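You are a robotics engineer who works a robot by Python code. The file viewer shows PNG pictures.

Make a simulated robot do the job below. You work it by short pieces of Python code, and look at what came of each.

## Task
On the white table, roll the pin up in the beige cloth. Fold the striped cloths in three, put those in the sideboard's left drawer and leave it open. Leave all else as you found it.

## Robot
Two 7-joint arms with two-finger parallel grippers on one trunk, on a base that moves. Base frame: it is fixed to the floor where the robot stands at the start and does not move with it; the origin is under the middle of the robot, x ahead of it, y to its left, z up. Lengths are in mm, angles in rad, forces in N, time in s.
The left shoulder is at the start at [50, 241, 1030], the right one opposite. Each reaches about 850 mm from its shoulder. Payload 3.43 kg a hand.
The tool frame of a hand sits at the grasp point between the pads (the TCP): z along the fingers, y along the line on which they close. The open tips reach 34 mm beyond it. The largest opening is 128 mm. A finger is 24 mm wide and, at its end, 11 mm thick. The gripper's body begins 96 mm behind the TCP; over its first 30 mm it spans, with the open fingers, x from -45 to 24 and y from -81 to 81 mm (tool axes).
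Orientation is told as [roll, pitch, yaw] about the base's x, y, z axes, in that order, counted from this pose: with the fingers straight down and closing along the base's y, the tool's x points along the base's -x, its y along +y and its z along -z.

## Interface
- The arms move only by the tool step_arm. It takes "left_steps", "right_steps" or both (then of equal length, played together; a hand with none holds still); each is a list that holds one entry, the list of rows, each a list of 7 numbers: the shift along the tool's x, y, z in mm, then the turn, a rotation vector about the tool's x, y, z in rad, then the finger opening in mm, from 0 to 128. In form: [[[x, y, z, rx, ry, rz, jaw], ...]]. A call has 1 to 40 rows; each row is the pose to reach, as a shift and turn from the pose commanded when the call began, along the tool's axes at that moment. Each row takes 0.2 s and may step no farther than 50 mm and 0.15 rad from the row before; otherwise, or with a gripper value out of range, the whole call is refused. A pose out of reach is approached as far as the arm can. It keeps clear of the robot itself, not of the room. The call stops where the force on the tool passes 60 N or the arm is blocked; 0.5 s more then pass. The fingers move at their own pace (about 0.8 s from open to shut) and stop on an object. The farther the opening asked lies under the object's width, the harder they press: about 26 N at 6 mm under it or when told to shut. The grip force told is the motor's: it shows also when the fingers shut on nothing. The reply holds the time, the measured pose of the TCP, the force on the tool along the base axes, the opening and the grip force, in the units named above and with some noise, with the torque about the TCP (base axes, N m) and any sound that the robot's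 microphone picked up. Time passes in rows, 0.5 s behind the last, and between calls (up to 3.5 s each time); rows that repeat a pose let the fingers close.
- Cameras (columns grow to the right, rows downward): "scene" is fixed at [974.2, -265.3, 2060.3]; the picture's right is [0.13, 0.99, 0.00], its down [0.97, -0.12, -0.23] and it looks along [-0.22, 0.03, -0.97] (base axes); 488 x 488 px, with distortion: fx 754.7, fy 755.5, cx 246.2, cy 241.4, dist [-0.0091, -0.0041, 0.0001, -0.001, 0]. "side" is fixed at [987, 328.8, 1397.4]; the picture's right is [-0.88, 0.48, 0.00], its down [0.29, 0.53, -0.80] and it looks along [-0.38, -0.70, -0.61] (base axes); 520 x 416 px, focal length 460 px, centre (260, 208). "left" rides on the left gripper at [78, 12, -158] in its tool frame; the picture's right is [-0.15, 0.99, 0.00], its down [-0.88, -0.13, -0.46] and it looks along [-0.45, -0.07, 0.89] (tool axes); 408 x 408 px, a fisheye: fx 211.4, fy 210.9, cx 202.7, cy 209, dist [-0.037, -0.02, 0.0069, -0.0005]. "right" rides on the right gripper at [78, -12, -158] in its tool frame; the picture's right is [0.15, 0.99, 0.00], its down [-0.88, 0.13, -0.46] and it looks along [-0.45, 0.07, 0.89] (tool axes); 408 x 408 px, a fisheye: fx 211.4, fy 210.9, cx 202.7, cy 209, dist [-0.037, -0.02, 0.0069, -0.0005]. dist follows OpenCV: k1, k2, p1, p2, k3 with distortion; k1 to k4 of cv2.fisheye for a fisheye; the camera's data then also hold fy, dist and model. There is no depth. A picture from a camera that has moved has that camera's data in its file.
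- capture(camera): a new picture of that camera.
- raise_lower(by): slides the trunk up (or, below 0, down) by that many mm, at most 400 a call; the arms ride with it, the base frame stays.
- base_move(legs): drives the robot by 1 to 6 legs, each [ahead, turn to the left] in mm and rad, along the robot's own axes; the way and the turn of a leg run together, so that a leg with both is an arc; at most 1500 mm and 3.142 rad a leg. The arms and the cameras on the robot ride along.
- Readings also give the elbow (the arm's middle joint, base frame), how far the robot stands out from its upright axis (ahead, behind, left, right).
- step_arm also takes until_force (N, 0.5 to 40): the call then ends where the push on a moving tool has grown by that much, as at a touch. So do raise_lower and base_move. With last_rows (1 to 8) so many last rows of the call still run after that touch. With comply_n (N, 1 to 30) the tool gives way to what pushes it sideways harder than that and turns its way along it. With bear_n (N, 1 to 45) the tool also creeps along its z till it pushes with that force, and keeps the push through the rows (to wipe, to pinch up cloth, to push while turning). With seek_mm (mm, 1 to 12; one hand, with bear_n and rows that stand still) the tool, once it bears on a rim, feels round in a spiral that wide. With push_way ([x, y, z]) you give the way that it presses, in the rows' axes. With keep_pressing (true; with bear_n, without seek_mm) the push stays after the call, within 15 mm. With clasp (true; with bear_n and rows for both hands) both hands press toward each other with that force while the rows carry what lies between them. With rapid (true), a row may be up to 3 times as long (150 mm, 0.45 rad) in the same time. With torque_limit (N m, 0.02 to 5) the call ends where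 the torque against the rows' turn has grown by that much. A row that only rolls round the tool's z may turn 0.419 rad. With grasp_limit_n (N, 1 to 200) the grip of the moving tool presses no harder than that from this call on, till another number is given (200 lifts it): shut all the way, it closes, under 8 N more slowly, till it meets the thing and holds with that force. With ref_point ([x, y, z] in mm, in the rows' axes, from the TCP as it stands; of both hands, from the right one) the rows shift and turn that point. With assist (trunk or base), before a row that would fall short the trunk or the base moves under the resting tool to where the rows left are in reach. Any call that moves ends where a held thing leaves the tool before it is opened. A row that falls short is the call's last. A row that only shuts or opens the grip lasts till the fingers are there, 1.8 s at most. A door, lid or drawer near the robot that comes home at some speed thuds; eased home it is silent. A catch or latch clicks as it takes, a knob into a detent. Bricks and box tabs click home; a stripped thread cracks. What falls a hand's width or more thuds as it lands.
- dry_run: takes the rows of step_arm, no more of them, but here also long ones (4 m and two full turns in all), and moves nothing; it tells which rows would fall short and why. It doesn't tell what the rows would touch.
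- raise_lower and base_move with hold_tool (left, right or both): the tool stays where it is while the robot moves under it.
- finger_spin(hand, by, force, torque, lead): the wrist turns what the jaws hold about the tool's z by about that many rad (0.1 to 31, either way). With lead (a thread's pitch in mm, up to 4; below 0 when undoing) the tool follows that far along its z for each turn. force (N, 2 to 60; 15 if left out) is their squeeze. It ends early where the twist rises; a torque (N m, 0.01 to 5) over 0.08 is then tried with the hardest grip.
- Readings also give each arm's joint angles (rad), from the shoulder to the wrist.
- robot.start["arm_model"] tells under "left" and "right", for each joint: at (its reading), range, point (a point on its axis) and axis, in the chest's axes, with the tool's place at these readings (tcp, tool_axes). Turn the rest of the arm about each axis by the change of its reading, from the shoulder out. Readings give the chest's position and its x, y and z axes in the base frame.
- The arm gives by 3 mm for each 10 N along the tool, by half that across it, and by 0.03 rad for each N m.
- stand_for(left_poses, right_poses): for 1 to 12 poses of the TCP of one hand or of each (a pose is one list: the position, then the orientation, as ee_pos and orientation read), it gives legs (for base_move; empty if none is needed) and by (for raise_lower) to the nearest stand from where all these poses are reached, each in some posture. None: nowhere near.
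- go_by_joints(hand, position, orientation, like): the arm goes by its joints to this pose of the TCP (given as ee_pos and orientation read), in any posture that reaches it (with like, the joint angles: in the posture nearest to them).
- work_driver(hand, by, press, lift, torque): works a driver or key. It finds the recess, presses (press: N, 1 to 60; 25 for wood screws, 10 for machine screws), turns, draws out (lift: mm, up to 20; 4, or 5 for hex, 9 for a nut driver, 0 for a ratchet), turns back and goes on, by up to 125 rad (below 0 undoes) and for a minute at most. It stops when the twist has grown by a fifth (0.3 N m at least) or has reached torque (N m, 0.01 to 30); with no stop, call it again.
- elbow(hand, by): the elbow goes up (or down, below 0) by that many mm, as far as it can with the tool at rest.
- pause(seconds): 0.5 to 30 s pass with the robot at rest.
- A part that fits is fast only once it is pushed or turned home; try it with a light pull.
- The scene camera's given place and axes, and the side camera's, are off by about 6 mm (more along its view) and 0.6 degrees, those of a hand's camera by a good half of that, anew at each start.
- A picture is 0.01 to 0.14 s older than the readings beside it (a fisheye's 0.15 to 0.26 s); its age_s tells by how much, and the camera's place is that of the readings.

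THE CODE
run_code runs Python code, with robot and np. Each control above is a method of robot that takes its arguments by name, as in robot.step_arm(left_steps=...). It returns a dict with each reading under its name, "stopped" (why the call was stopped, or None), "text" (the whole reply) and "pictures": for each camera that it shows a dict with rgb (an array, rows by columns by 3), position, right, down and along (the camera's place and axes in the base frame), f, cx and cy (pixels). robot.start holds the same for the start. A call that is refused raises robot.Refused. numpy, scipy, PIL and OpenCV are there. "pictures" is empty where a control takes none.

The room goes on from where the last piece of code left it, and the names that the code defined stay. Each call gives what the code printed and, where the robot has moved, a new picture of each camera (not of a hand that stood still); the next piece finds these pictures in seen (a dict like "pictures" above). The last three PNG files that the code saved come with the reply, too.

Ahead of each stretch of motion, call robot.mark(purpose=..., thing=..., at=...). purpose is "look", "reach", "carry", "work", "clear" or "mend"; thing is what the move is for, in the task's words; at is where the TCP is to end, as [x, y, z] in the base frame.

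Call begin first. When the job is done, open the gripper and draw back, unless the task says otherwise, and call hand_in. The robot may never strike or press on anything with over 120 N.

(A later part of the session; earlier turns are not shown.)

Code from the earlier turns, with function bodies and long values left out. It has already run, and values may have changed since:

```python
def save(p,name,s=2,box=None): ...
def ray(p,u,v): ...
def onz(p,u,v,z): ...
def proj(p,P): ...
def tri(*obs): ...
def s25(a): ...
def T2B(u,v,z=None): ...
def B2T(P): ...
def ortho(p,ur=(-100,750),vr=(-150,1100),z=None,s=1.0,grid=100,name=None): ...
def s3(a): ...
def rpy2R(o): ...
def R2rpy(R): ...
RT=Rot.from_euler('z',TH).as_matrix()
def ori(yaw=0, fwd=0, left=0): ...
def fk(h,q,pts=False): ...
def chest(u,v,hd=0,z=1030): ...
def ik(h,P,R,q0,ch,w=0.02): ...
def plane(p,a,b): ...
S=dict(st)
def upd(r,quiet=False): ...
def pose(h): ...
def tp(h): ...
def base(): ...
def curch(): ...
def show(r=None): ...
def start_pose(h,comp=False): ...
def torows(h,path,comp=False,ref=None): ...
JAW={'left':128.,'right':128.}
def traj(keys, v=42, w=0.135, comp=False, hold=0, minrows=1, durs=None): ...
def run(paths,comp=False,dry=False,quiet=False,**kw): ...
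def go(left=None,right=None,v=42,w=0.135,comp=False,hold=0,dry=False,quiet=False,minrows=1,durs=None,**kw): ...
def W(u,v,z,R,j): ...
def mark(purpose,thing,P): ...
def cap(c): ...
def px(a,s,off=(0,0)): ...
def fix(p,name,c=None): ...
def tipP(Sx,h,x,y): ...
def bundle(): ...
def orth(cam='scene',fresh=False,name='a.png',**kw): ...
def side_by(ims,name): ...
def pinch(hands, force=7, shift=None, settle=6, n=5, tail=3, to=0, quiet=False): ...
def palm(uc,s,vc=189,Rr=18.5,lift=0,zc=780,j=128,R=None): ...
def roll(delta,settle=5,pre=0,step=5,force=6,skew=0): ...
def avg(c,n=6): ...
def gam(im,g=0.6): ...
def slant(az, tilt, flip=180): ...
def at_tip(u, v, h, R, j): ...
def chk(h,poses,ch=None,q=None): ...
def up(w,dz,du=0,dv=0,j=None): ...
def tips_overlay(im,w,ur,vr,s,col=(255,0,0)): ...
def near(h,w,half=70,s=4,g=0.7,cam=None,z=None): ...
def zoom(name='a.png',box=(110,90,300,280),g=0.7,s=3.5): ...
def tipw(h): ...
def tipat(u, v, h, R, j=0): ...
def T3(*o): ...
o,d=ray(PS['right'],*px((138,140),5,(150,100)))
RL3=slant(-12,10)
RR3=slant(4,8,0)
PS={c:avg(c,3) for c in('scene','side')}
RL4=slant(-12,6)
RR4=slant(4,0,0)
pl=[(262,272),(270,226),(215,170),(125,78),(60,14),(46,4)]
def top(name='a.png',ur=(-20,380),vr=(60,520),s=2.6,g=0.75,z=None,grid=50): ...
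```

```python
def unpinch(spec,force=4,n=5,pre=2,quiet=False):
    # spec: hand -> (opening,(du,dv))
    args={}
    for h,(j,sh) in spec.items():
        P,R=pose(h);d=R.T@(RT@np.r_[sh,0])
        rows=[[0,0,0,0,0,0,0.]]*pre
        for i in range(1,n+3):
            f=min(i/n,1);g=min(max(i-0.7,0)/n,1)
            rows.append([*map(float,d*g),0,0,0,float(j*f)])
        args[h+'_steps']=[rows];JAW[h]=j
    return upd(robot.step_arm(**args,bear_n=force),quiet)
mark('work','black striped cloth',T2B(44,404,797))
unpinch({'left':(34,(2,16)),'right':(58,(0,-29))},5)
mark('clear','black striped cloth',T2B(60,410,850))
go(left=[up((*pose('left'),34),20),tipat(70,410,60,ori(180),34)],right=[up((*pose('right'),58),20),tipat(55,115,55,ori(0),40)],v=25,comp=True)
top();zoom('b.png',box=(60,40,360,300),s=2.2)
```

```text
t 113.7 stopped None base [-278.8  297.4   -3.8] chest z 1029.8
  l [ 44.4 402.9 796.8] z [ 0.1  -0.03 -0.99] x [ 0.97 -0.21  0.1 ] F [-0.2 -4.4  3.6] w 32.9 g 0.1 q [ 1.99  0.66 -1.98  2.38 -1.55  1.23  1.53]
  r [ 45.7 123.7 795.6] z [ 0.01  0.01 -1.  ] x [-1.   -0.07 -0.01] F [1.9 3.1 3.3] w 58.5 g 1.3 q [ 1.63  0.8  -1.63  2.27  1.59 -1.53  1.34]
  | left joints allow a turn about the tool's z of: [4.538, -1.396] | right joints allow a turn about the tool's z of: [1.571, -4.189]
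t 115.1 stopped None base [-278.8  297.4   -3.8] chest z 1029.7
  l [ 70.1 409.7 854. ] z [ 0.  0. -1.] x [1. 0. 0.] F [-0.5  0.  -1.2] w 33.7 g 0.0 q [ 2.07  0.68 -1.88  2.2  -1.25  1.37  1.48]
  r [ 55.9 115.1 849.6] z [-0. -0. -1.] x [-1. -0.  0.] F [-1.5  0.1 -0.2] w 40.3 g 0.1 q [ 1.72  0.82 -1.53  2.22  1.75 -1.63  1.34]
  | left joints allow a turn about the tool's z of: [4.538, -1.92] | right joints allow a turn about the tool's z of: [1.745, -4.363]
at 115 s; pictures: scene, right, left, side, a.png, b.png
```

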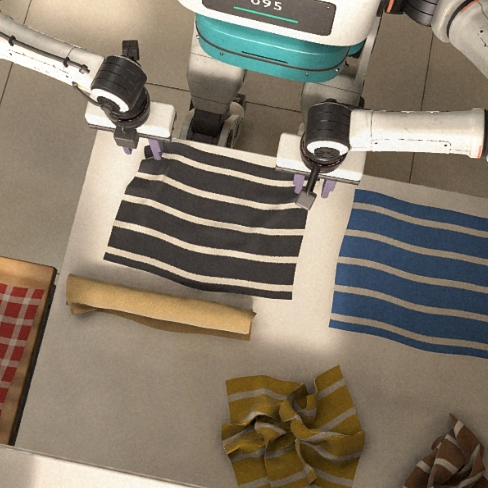

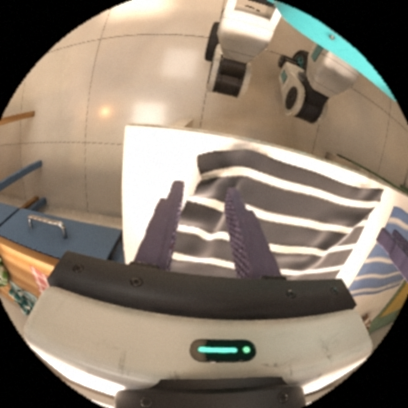

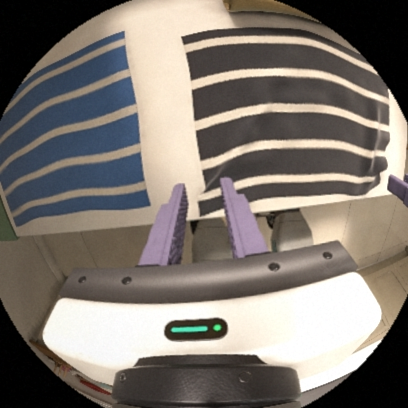

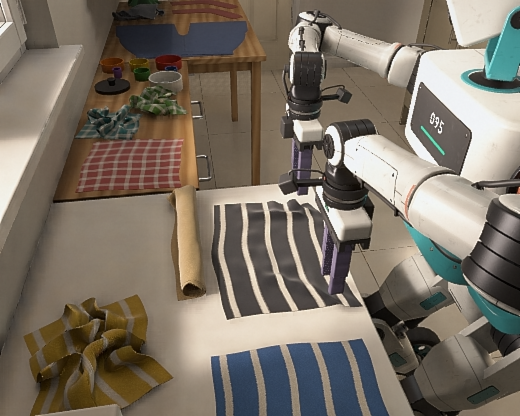

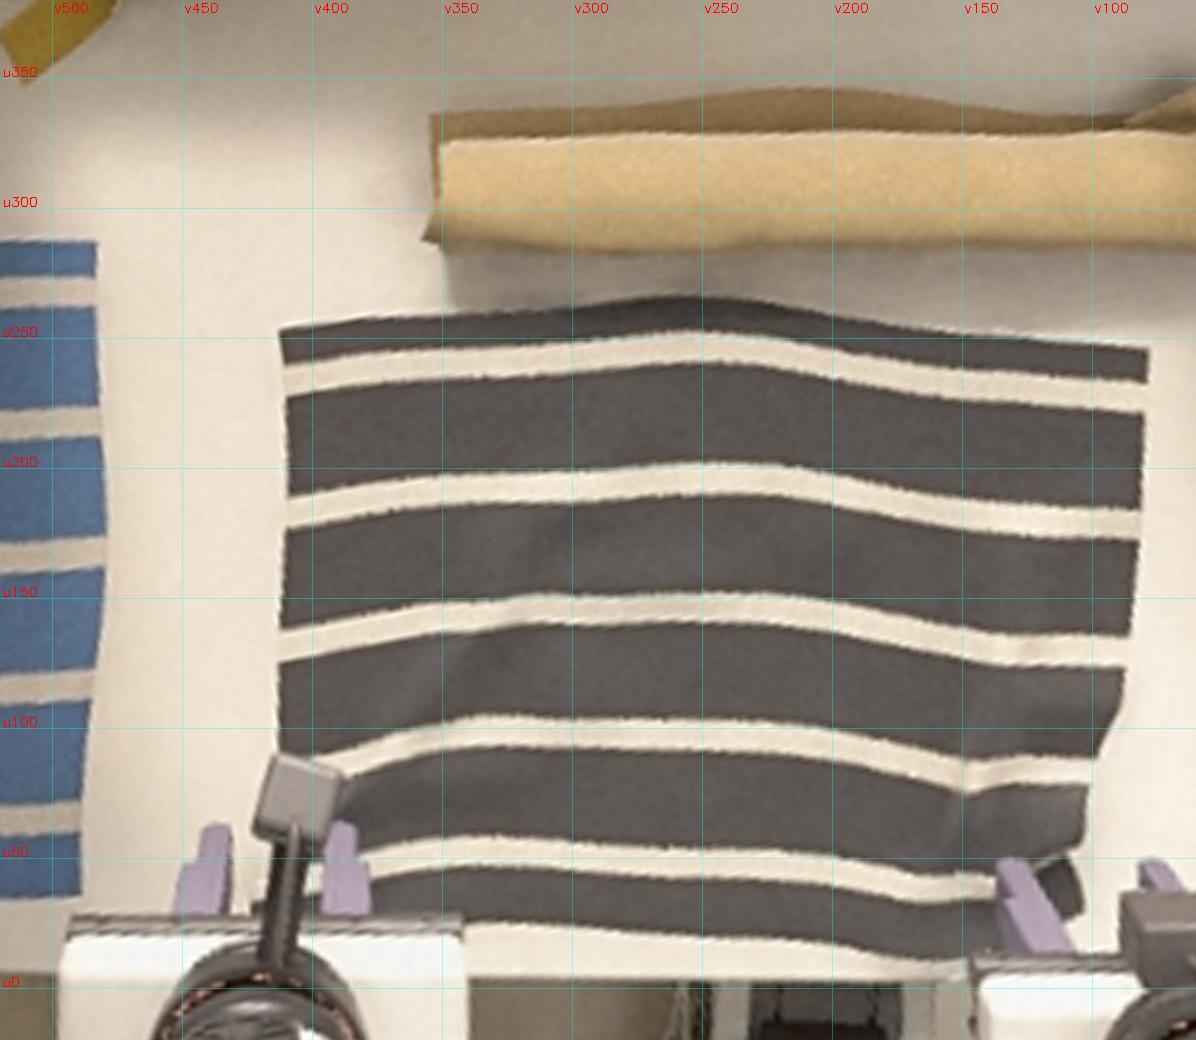

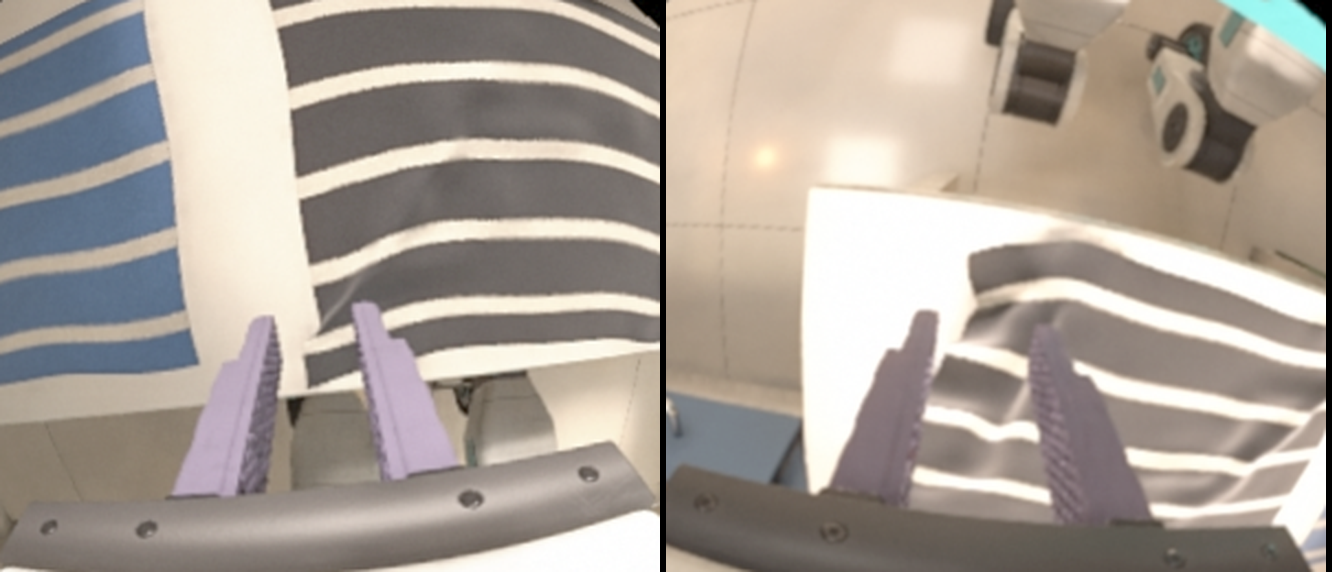

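```python
ims=[]
for c,g in(('scene',0.7),('right',1.6),('left',0.8)):
    p=avg(c,4);p['rgb']=gam(p['rgb'],g);ims.append(ortho(p,ur=(-10,150),vr=(60,200),s=3.3,grid=20))
side_by(ims,'a.png')
save(gam(avg('side')['rgb'],0.7),'b.png',8,(240,180,350,260))
p=avg('left',3);p['rgb']=gam(p['rgb'],0.8);ortho(p,ur=(-10,290),vr=(330,520),s=3,grid=20,name='c.png');
```

```text
at 115 s; pictures: a.png, b.png, c.png
```

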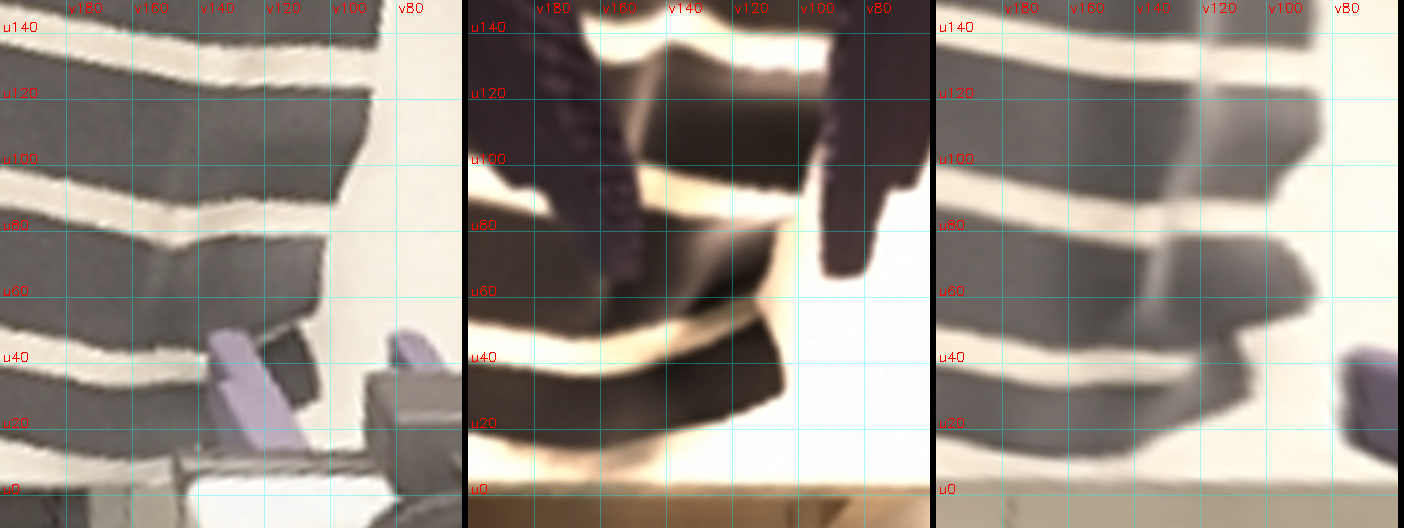

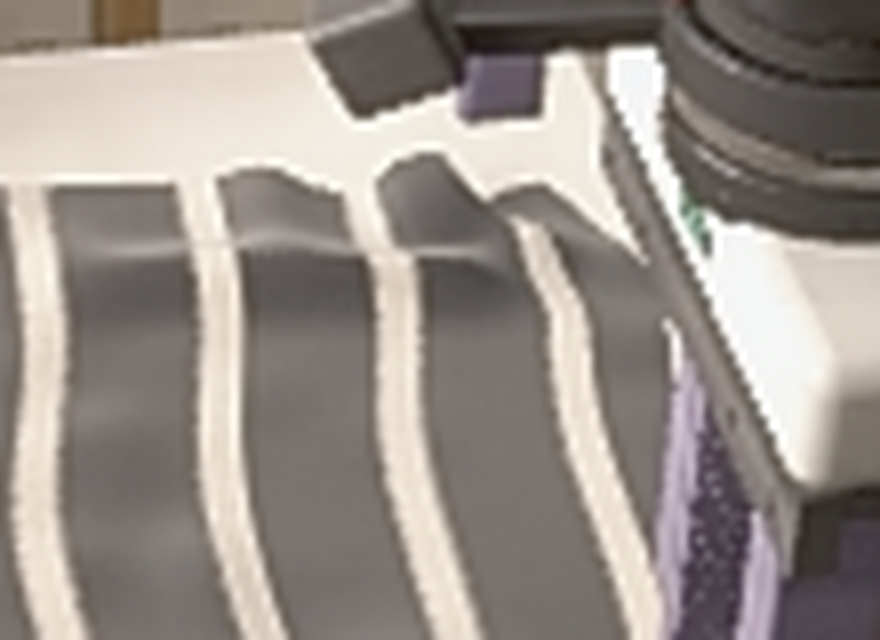

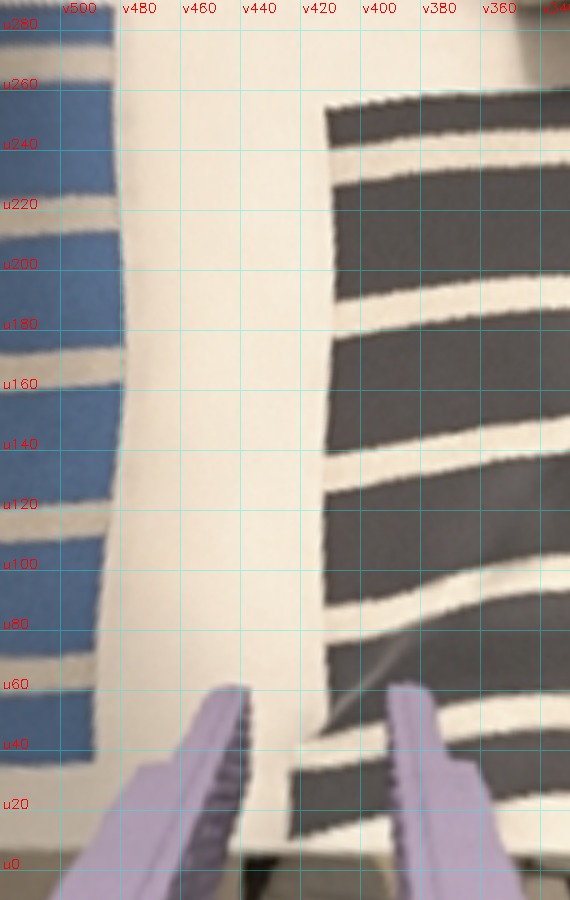

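```python
for t in(0,6,10):
    chk('left',[at_tip(200 ,100,0,ori(180,t),26)]);chk('right',[at_tip(58,122,0,ori(0,t),26)])
for hd in(-10,-14):
    ch=chest(-279,297,hd);print(hd)
    chk('left',[at_tip(205,100,0,ori(180),26),at_tip(210,392,0,ori(180),26)],ch);chk('right',[at_tip(62,122,0,ori(0),26),at_tip(62,392,0,ori(0),26)],ch)
```

```text
l [200. 100. 795.] [ 1.58 -0.38 -1.58  0.74 -1.56  1.54  1.18] err 9 0.02 elbow [  61.  384. 1031.]
r [ 58. 122. 795.] [ 1.62  0.79 -1.62  2.22  1.59 -1.54  1.37] err 0 0.0 elbow [ -22. -168. 1040.]
l [208. 100. 796.] [ 1.58 -0.38 -1.58  0.79 -1.66  1.52  1.23] err 5 0.01 elbow [  61.  384. 1031.]
r [ 66. 122. 796.] [ 1.62  0.81 -1.62  2.28  1.49 -1.52  1.42] err 0 0.0 elbow [ -26. -171. 1041.]
l [206. 100. 797.] [ 1.6  -0.38 -1.62  0.84 -1.69  1.49  1.29] err 1 0.0 elbow [  61.  384. 1036.]
r [ 64. 122. 797.] [ 1.62  0.82 -1.63  2.35  1.41 -1.52  1.47] err 0 0.0 elbow [ -29. -174. 1040.]
-10
l [205. 100. 795.] [ 1.71 -0.29 -1.87  0.78 -1.23  1.43  1.2 ] err 0 0.0 elbow [  79.  371. 1065.]
l [210. 392. 795.] [ 1.89  0.66 -1.98  1.76 -1.36  1.32  1.19] err 0 0.0 elbow [  85.  656. 1102.]
r [ 62. 122. 795.] [ 1.62  0.63 -1.62  2.09  1.59 -1.54  1.28] err 0 0.0 elbow [ -43. -159. 1041.]
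r [ 62. 392. 795.] [ 1.61 -0.24 -1.6   1.48  1.61 -1.54  1.55] err 0 0.0 elbow [  36.   93. 1040.]
-14
l [205. 100. 795.] [ 1.74 -0.16 -1.88  0.93 -1.24  1.41  1.28] err 0 0.0 elbow [ 102.  379. 1074.]
l [210. 392. 795.] [ 1.91  0.77 -2.    1.83 -1.38  1.33  1.23] err 0 0.0 elbow [  95.  661. 1100.]
r [ 62. 122. 795.] [ 1.62  0.54 -1.62  2.02  1.6  -1.53  1.23] err 0 0.0 elbow [ -56. -154. 1042.]
r [ 62. 392. 795.] [ 1.61 -0.32 -1.6   1.42  1.61 -1.54  1.49] err 0 0.0 elbow [  19.   95. 1040.]
at 115 s; pictures: none, as the robot has not moved
```

```python
RN=ori(0);RF=ori(180)
gl=at_tip(205,100,3,RF,26);gr=at_tip(64,123,3,RN,26)
mark('reach','black striped cloth',gl[0])
upd(robot.base_move(legs=[[0,-0.125]]),True)
go(left=[tipat(195,265,55,RF,26),up(gl,20)],right=[tipat(50,105,45,RN,26),up(gr,20)])
side_by([near('left',gl,g=0.9),near('right',gr,g=1.3)],'a.png')
```

```text
t 118.5 stopped None base [-276.8  293.2  -10.4] chest z 1029.8
  l [204.  100.2 817.8] z [-0. -0. -1.] x [ 1. -0.  0.] F [ 0.6  1.  -0.3] w 26.6 g 0.0 q [ 1.76 -0.26 -1.85  0.83 -1.21  1.46  1.22]
  r [ 63.8 122.9 817.6] z [-0. -0. -1.] x [-1.  0.  0.] F [-0.7 -1.3  2. ] w 27.0 g 0.1 q [ 1.65  0.62 -1.58  2.08  1.65 -1.58  1.28]
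  | left joints allow a turn about the tool's z of: [4.189, -1.745] | right joints allow a turn about the tool's z of: [1.745, -4.189]
at 119 s; pictures: scene, right, left, side, a.png
```

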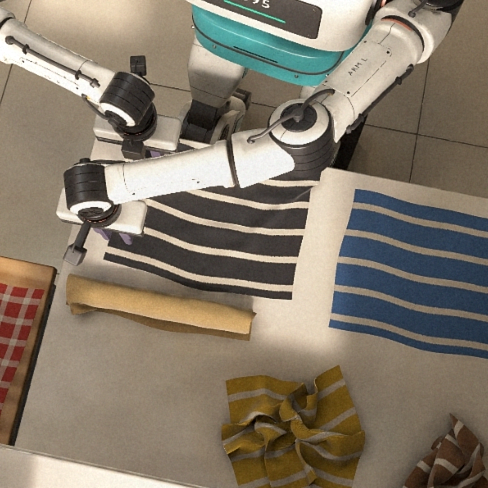

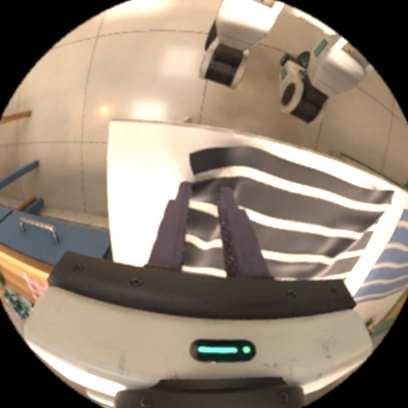

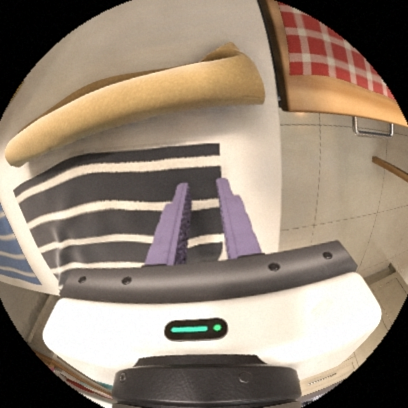

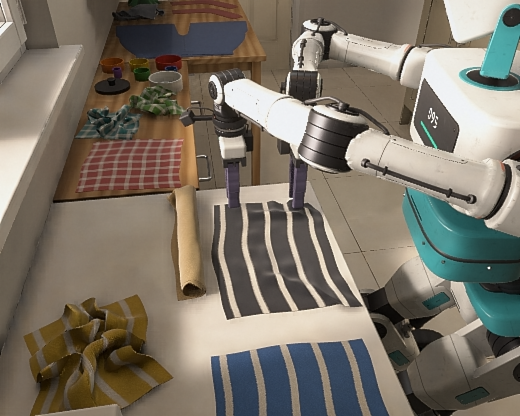

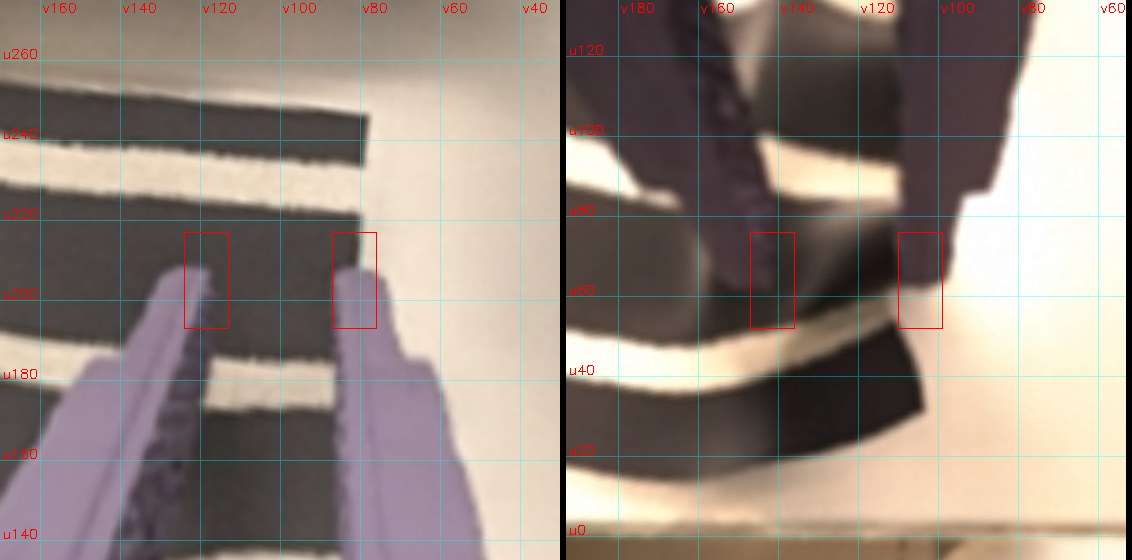

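```python
gl=at_tip(208,101,3,RF,26);gr=at_tip(43,128,3,RN,26)
go(left=[up(gl,12),gl],right=[up(gr,14),gr],v=12,quiet=True)
mark('work','black striped cloth',up(gl,0,0,12)[0])
pinch(['left','right'],7,{'left':(0,12),'right':(0,12)},settle=4,n=4,tail=3)
zoom(g=1.0)
```

```text
t 122.8 stopped None base [-276.8  293.1  -10.4] chest z 1029.9
  l [208.  111.1 795.8] z [ 0. -0. -1.] x [1. 0. 0.] F [ 0.5 -3.3  5.9] w 0.0 g 8.2 q [ 1.73 -0.22 -1.87  0.88 -1.23  1.41  1.24]
  r [ 43.  139.1 795.7] z [ 0.01  0.   -1.  ] x [-1.  0. -0.] F [-0.3 -2.5  7. ] w 2.6 g 20.3 q [ 1.6   0.6  -1.6   2.15  1.58 -1.54  1.38]
  | left joints allow a turn about the tool's z of: [4.189, -1.745] | right joints allow a turn about the tool's z of: [1.571, -4.363]
at 123 s; pictures: scene, right, left, side, a.png
```

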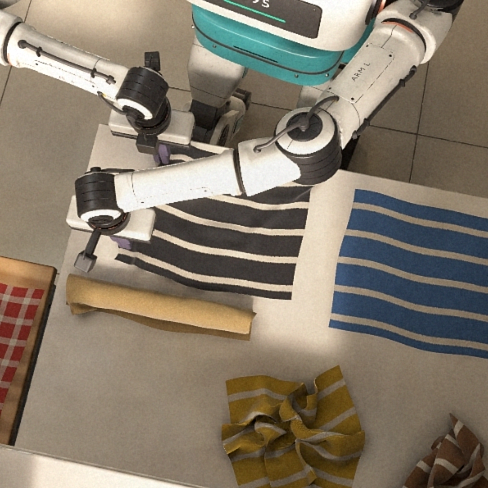

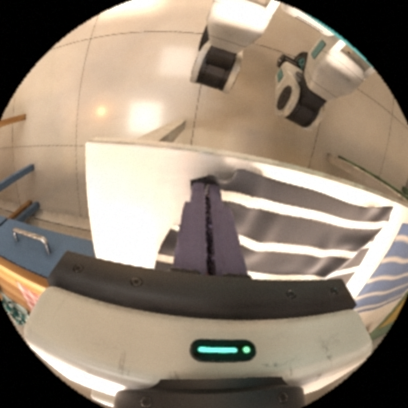

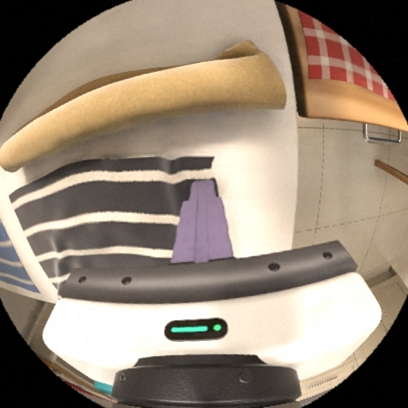

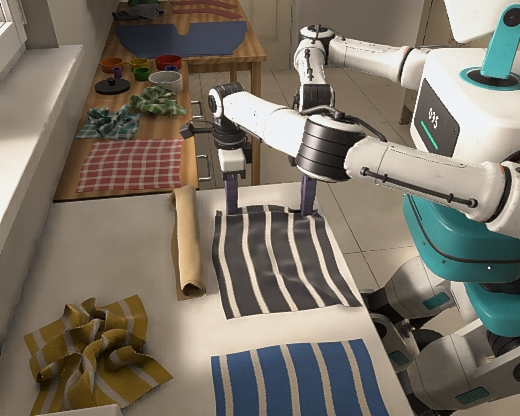

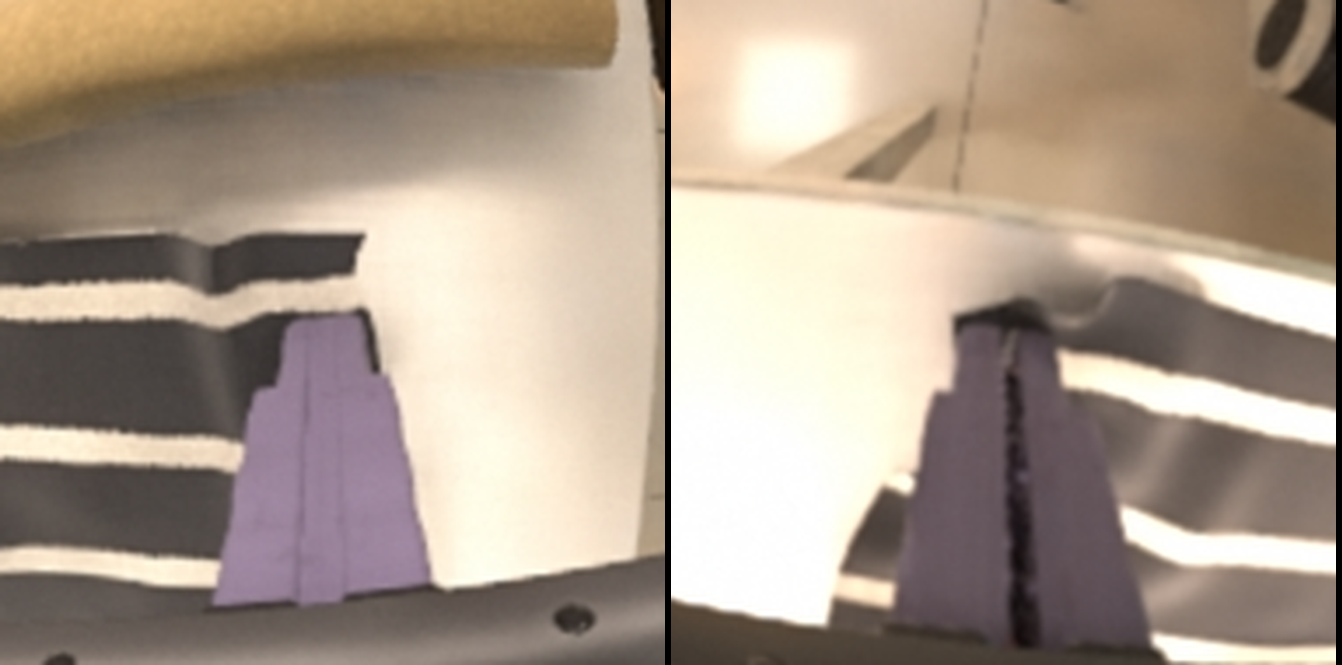

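```python
gl=at_tip(208,124,3,RF,38)
mark('mend','black striped cloth',gl[0])
go(left=[at_tip(208,112,10,RF,0),up(gl,15)],v=12,comp=True)
side_by([near('left',gl,g=0.9)],'a.png')
```

```text
t 123.9 stopped None base [-276.8  293.1  -10.4] chest z 1029.8
  l [208.6 125.  811.1] z [-0.  0. -1.] x [ 1.  0. -0.] F [ 0.4 -1.2 -0.9] w 37.7 g 0.0 q [ 1.77 -0.17 -1.86  0.95 -1.22  1.43  1.25]
  r [ 43.1 139.3 795.6] z [ 0.  0. -1.] x [-1.  0. -0.] F [-0.8 -2.4  7.1] w 2.6 g 20.3 q [ 1.6   0.6  -1.6   2.15  1.58 -1.54  1.38]
  | left joints allow a turn about the tool's z of: [4.189, -1.745]
at 124 s; pictures: scene, left, side, a.png
```

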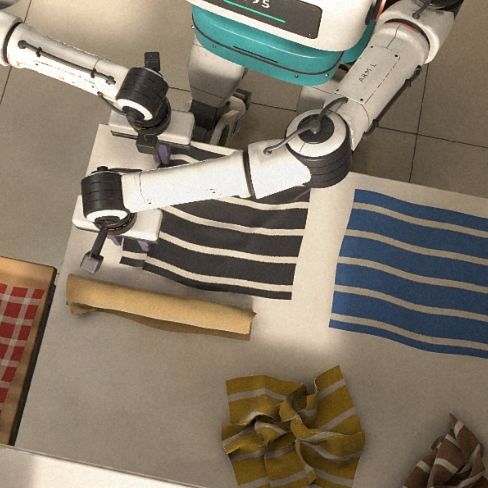

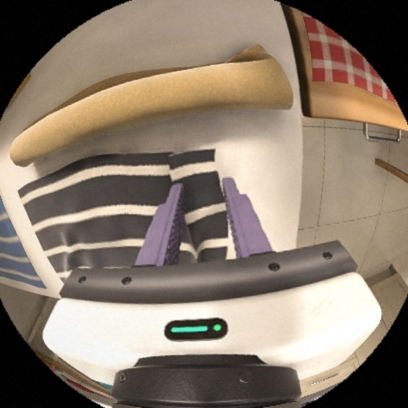

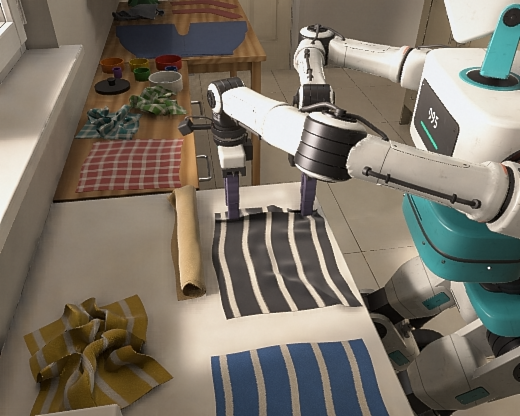

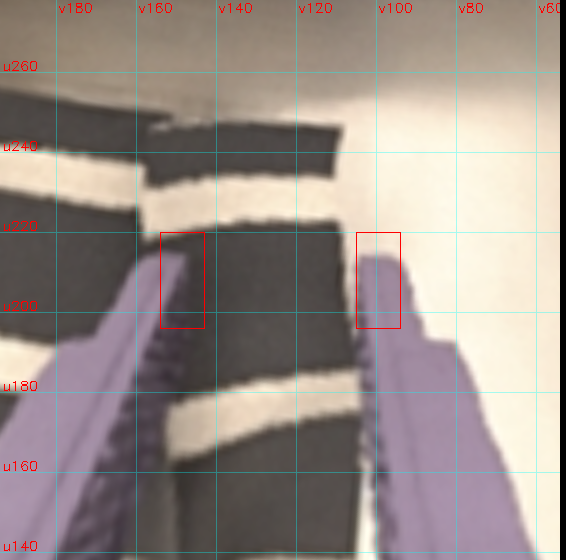

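```python
def swipe(h,sh,force=5,settle=3,step=8):
    P,R=pose(h);d=R.T@(RT@np.r_[sh,0]);n=int(np.ceil(np.linalg.norm(d)/step))+1
    rows=[[0,0,0,0,0,0,JAW[h]]]*settle
    for i in range(1,n+1):
        x=i/n;f=0.5*x+0.5*(3*x*x-2*x**3);rows.append([*map(float,d*f),0,0,0,JAW[h]])
    return upd(robot.step_arm(**{h+'_steps':[rows]},bear_n=force),True)
go(left=[at_tip(208,123,14,RF,4),at_tip(208,123,2.5,RF,4)],v=10,durs=[3,0],quiet=True)
swipe('left',(0,-30))
gl=at_tip(208,105,3,RF,36)
go(left=[at_tip(208,94,9,RF,4),up(gl,12)],v=10,comp=True,hold=1)
print(S['left_orientation'],S['right_orientation'])
side_by([near('left',gl,g=0.9)],'a.png')
```

```text
t 128.5 stopped None base [-276.8  293.1  -10.4] chest z 1029.8
  l [207.4 104.6 809.2] z [ 0.  0. -1.] x [ 1. -0. -0.] F [-0.4 -0.8 -0.3] w 35.5 g 0.1 q [ 1.74 -0.25 -1.86  0.83 -1.23  1.45  1.22]
  r [ 43.1 139.3 795.7] z [ 0.  0. -1.] x [-1.  0. -0.] F [-0.5 -1.7  6.9] w 2.6 g 20.4 q [ 1.6   0.6  -1.6   2.15  1.58 -1.54  1.38]
  | left joints allow a turn about the tool's z of: [4.189, -1.745]
[-0.002, 0.0, 2.806] [0.005, -0.003, -0.332]
at 129 s; pictures: scene, left, side, a.png
```

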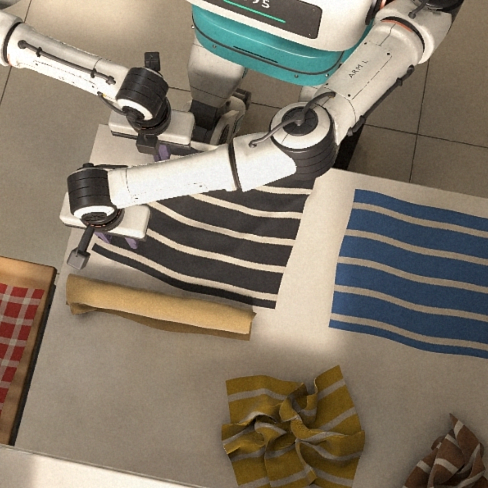

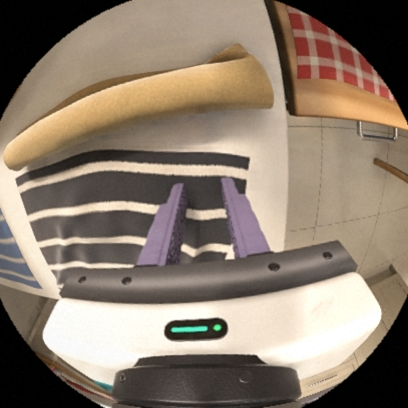

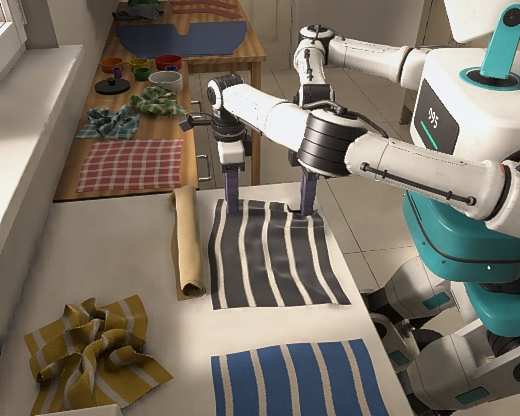

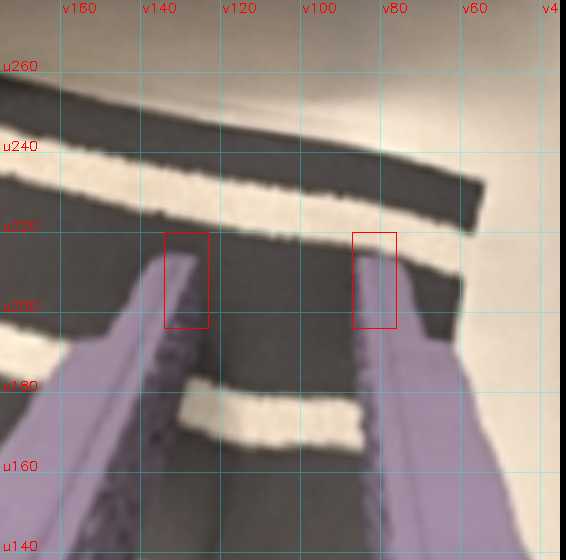

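```python
top(vr=(20,480))
p=avg('side',3);p['rgb']=gam(p['rgb'],0.8);ortho(p,ur=(-20,380),vr=(20,480),s=2.6,grid=50,name='b.png');
zoom('c.png',g=1.0,box=(60,100,300,290),s=2.8)
```

```text
at 129 s; pictures: a.png, b.png, c.png
```

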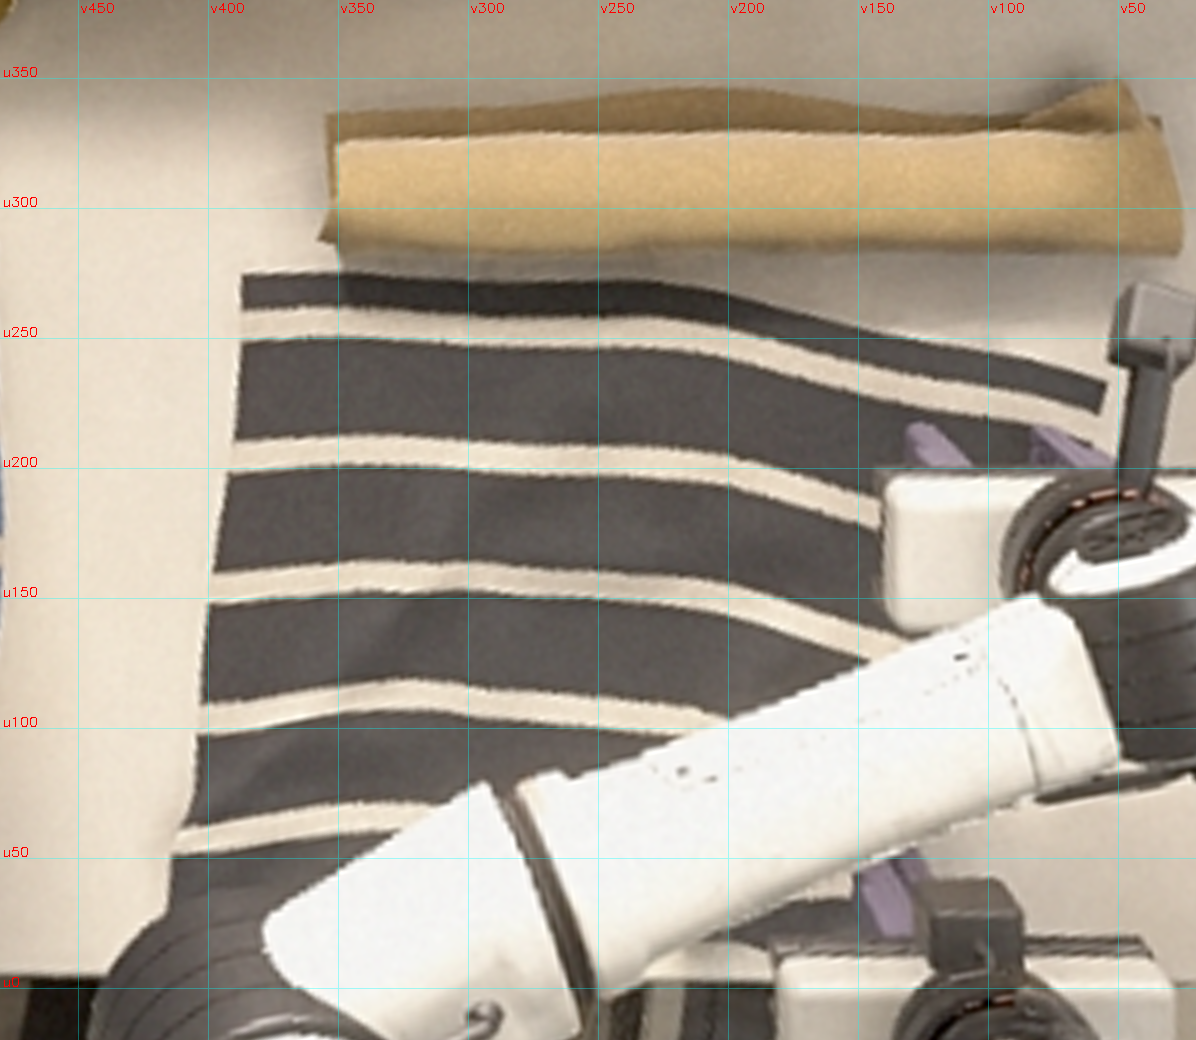

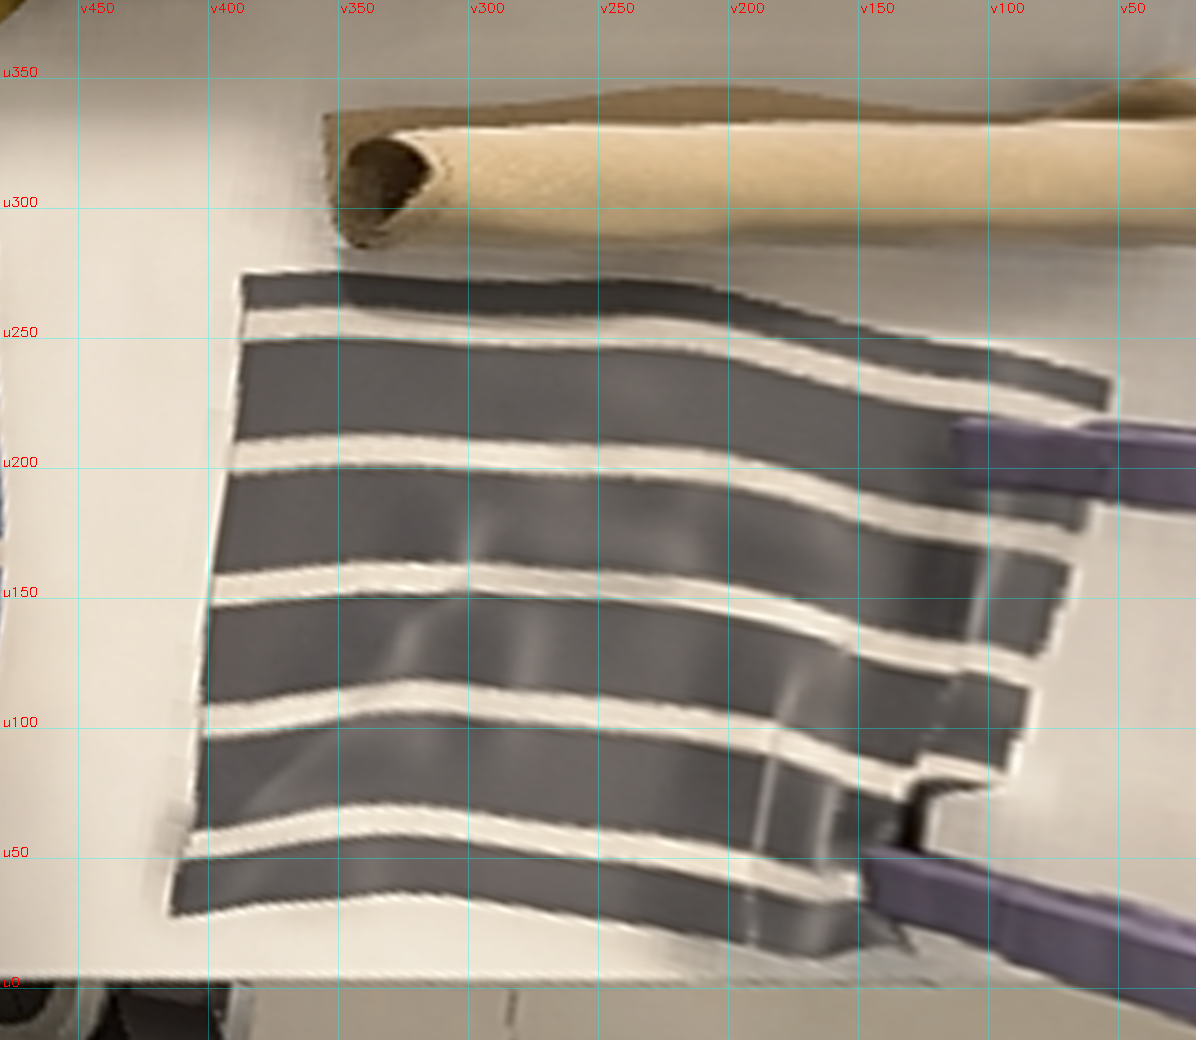

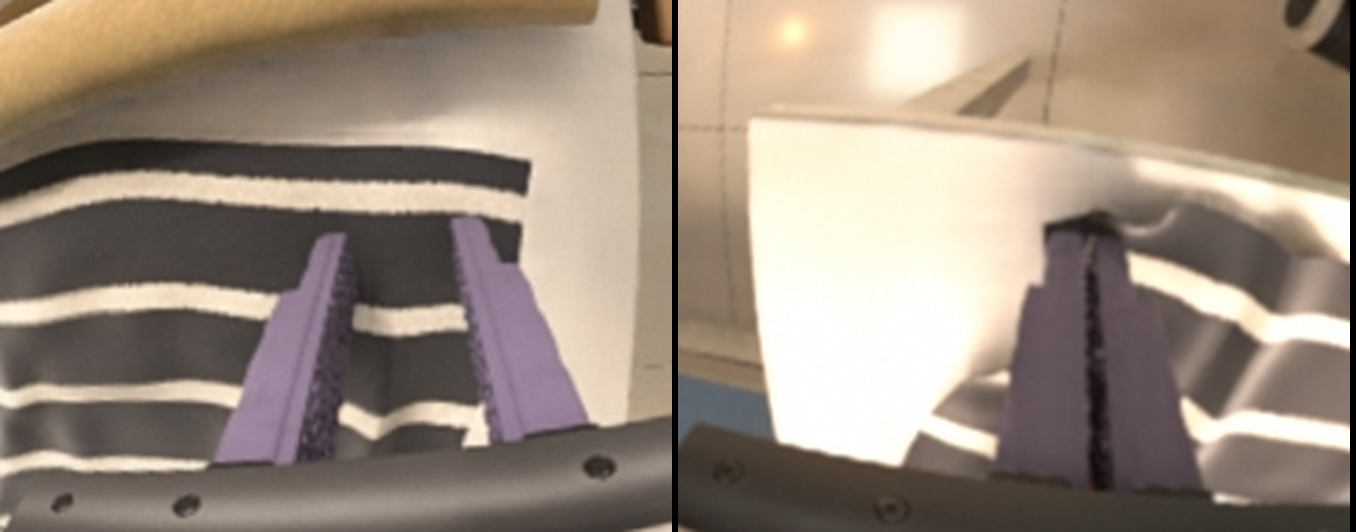

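```python
RF=ori(173)
gl=at_tip(205,87.5,3,RF,36)
go(left=[up(gl,8),gl],v=10,quiet=True)
print(S['left_orientation'])
pinch(['left'],10,{'left':(1.5,13)},settle=5,n=6,tail=3)
zoom(g=1.0)
```

```text
[-0.002, -0.002, 2.693]
t 133.2 stopped None base [-276.8  293.1  -10.4] chest z 1030.0
  l [206.   98.5 795.7] z [ 0.   -0.01 -1.  ] x [ 0.99 -0.12  0.  ] F [-1.4 -4.1 10.1] w 1.1 g 0.7 q [ 1.61 -0.25 -1.65  0.81 -1.48  1.53  1.12]
  r [ 43.1 139.4 795.7] z [ 0.01  0.01 -1.  ] x [-1.    0.   -0.01] F [ 0.3 -1.9  6.3] w 2.6 g 20.7 q [ 1.6   0.6  -1.6   2.15  1.58 -1.54  1.38]
  | left joints allow a turn about the tool's z of: [4.014, -1.92]
at 133 s; pictures: scene, left, side, a.png
```

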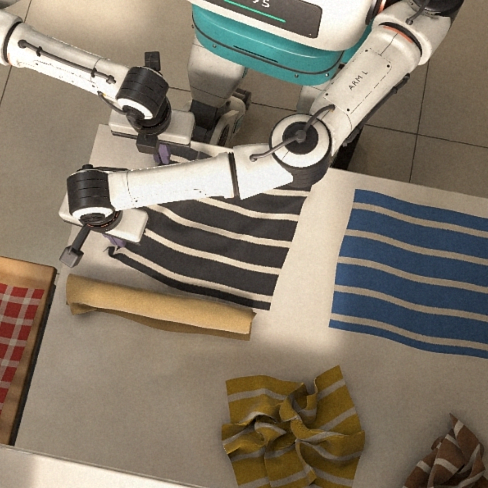

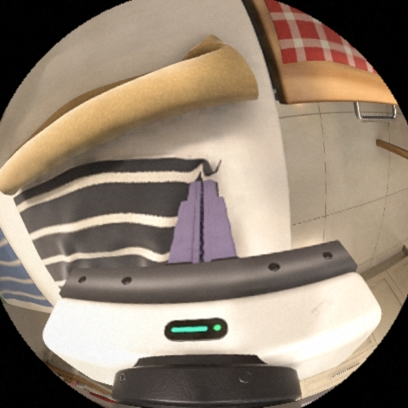

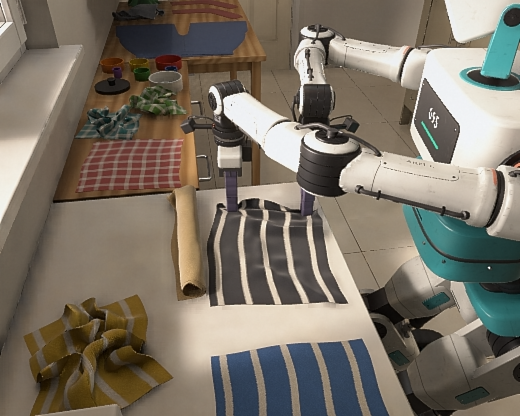

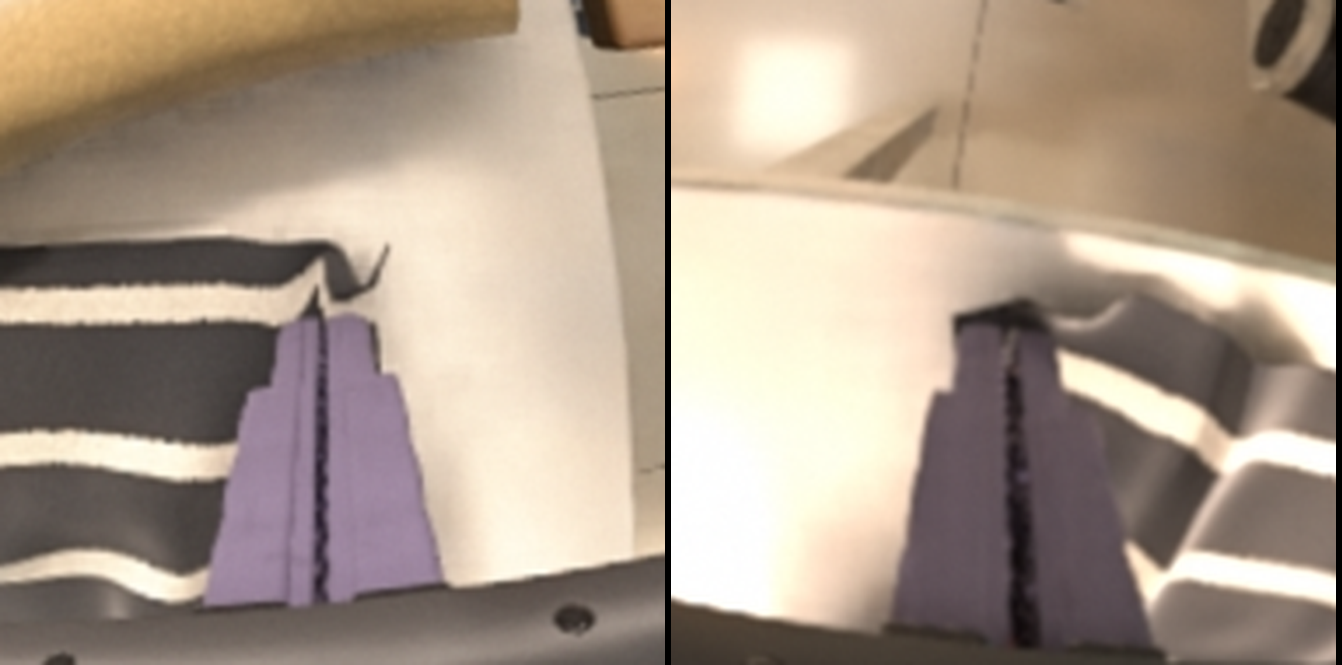

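```python
def sidetop(name='b.png',ur=(-20,380),vr=(20,480),s=2.6,g=0.8,z=None):
    p=avg('side',3);p['rgb']=gam(p['rgb'],g);return ortho(p,ur=ur,vr=vr,s=s,grid=50,name=name,z=z)
sidetop();
```

```text
at 133 s; pictures: b.png
```

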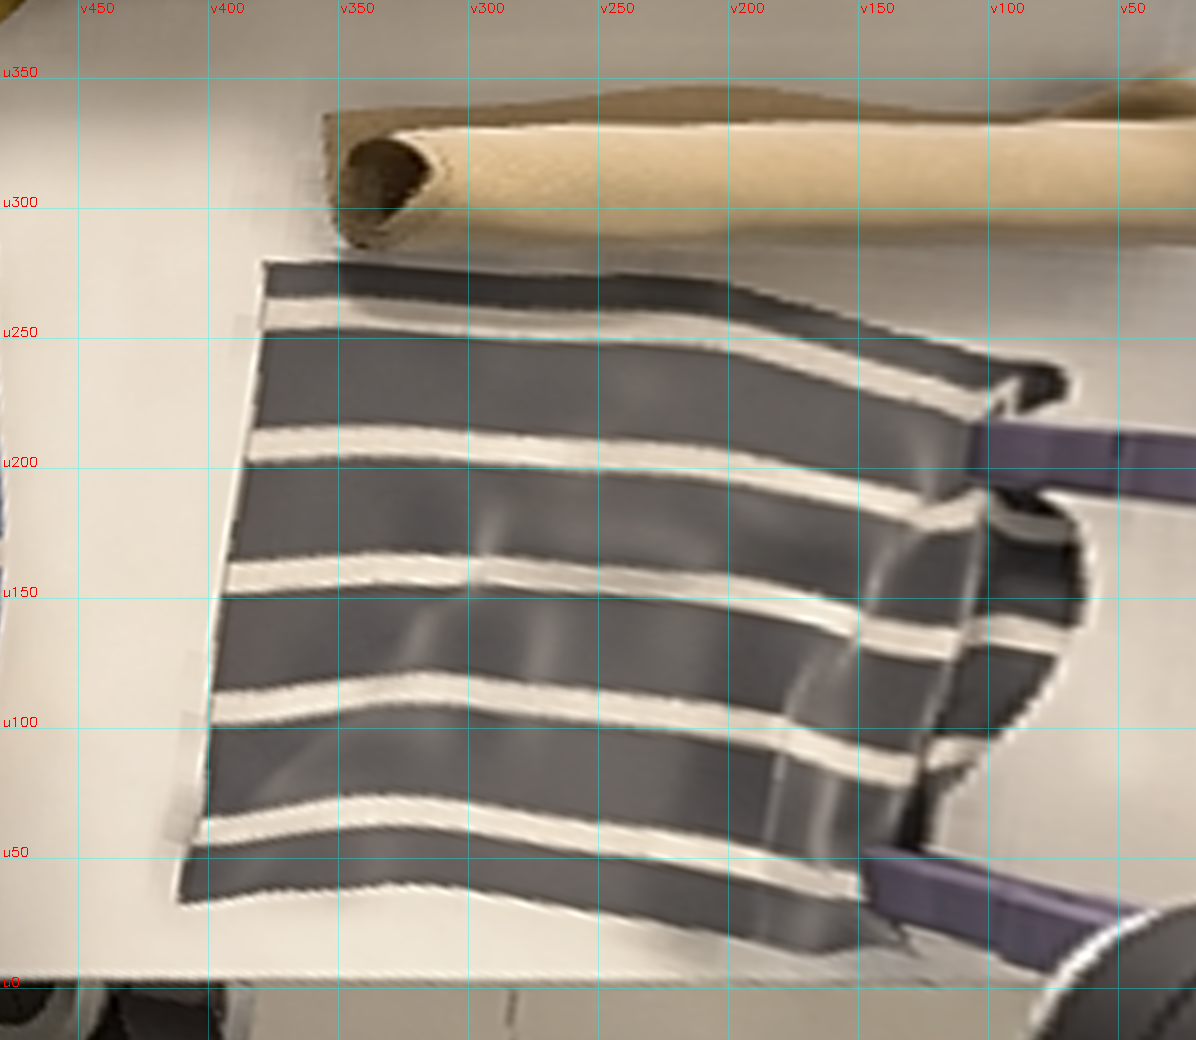

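```python
def fold(tl,tr,Rl,Rr,H=45,hend=12,v=18):
    a=tipw('left');b=tipw('right');pl=[(0.1,0.4*H),(0.35,0.93*H),(0.6,H),(0.85,0.62*H),(1,hend)]
    f=lambda a,t,R:[tipat(a[0]+(t[0]-a[0])*x,a[1]+(t[1]-a[1])*x,h,R) for x,h in pl]
    return go(left=f(a,tl,Rl),right=f(b,tr,Rr),v=v,comp=True)
RN=ori(-7)
mark('work','black striped cloth',tipat(229,222,12,RF)[0])
fold((229,222),(60,253),RF,RN)
sidetop('a.png');zoom('b.png',g=1.0,box=(90,90,330,290),s=2.8)
```

```text
t 135.8 stopped None base [-276.8  293.1  -10.4] chest z 1030.0
  l [229.5 223.8 804.1] z [ 0.  0. -1.] x [ 0.99 -0.12  0.  ] F [ 1.1 -0.9  0.4] w 0.7 g 0.1 q [ 1.64  0.18 -1.65  1.29 -1.48  1.53  1.17]
  r [ 59.6 253.6 805.2] z [-0.  0. -1.] x [-0.99  0.12  0.  ] F [ 1.3 -0.8  2.1] w 2.6 g 20.4 q [ 1.62  0.2  -1.58  1.9   1.62 -1.56  1.63]
  | left joints allow a turn about the tool's z of: [4.014, -1.745] | right joints allow a turn about the tool's z of: [1.396, -4.538]
at 136 s; pictures: scene, right, left, side, a.png, b.png
```

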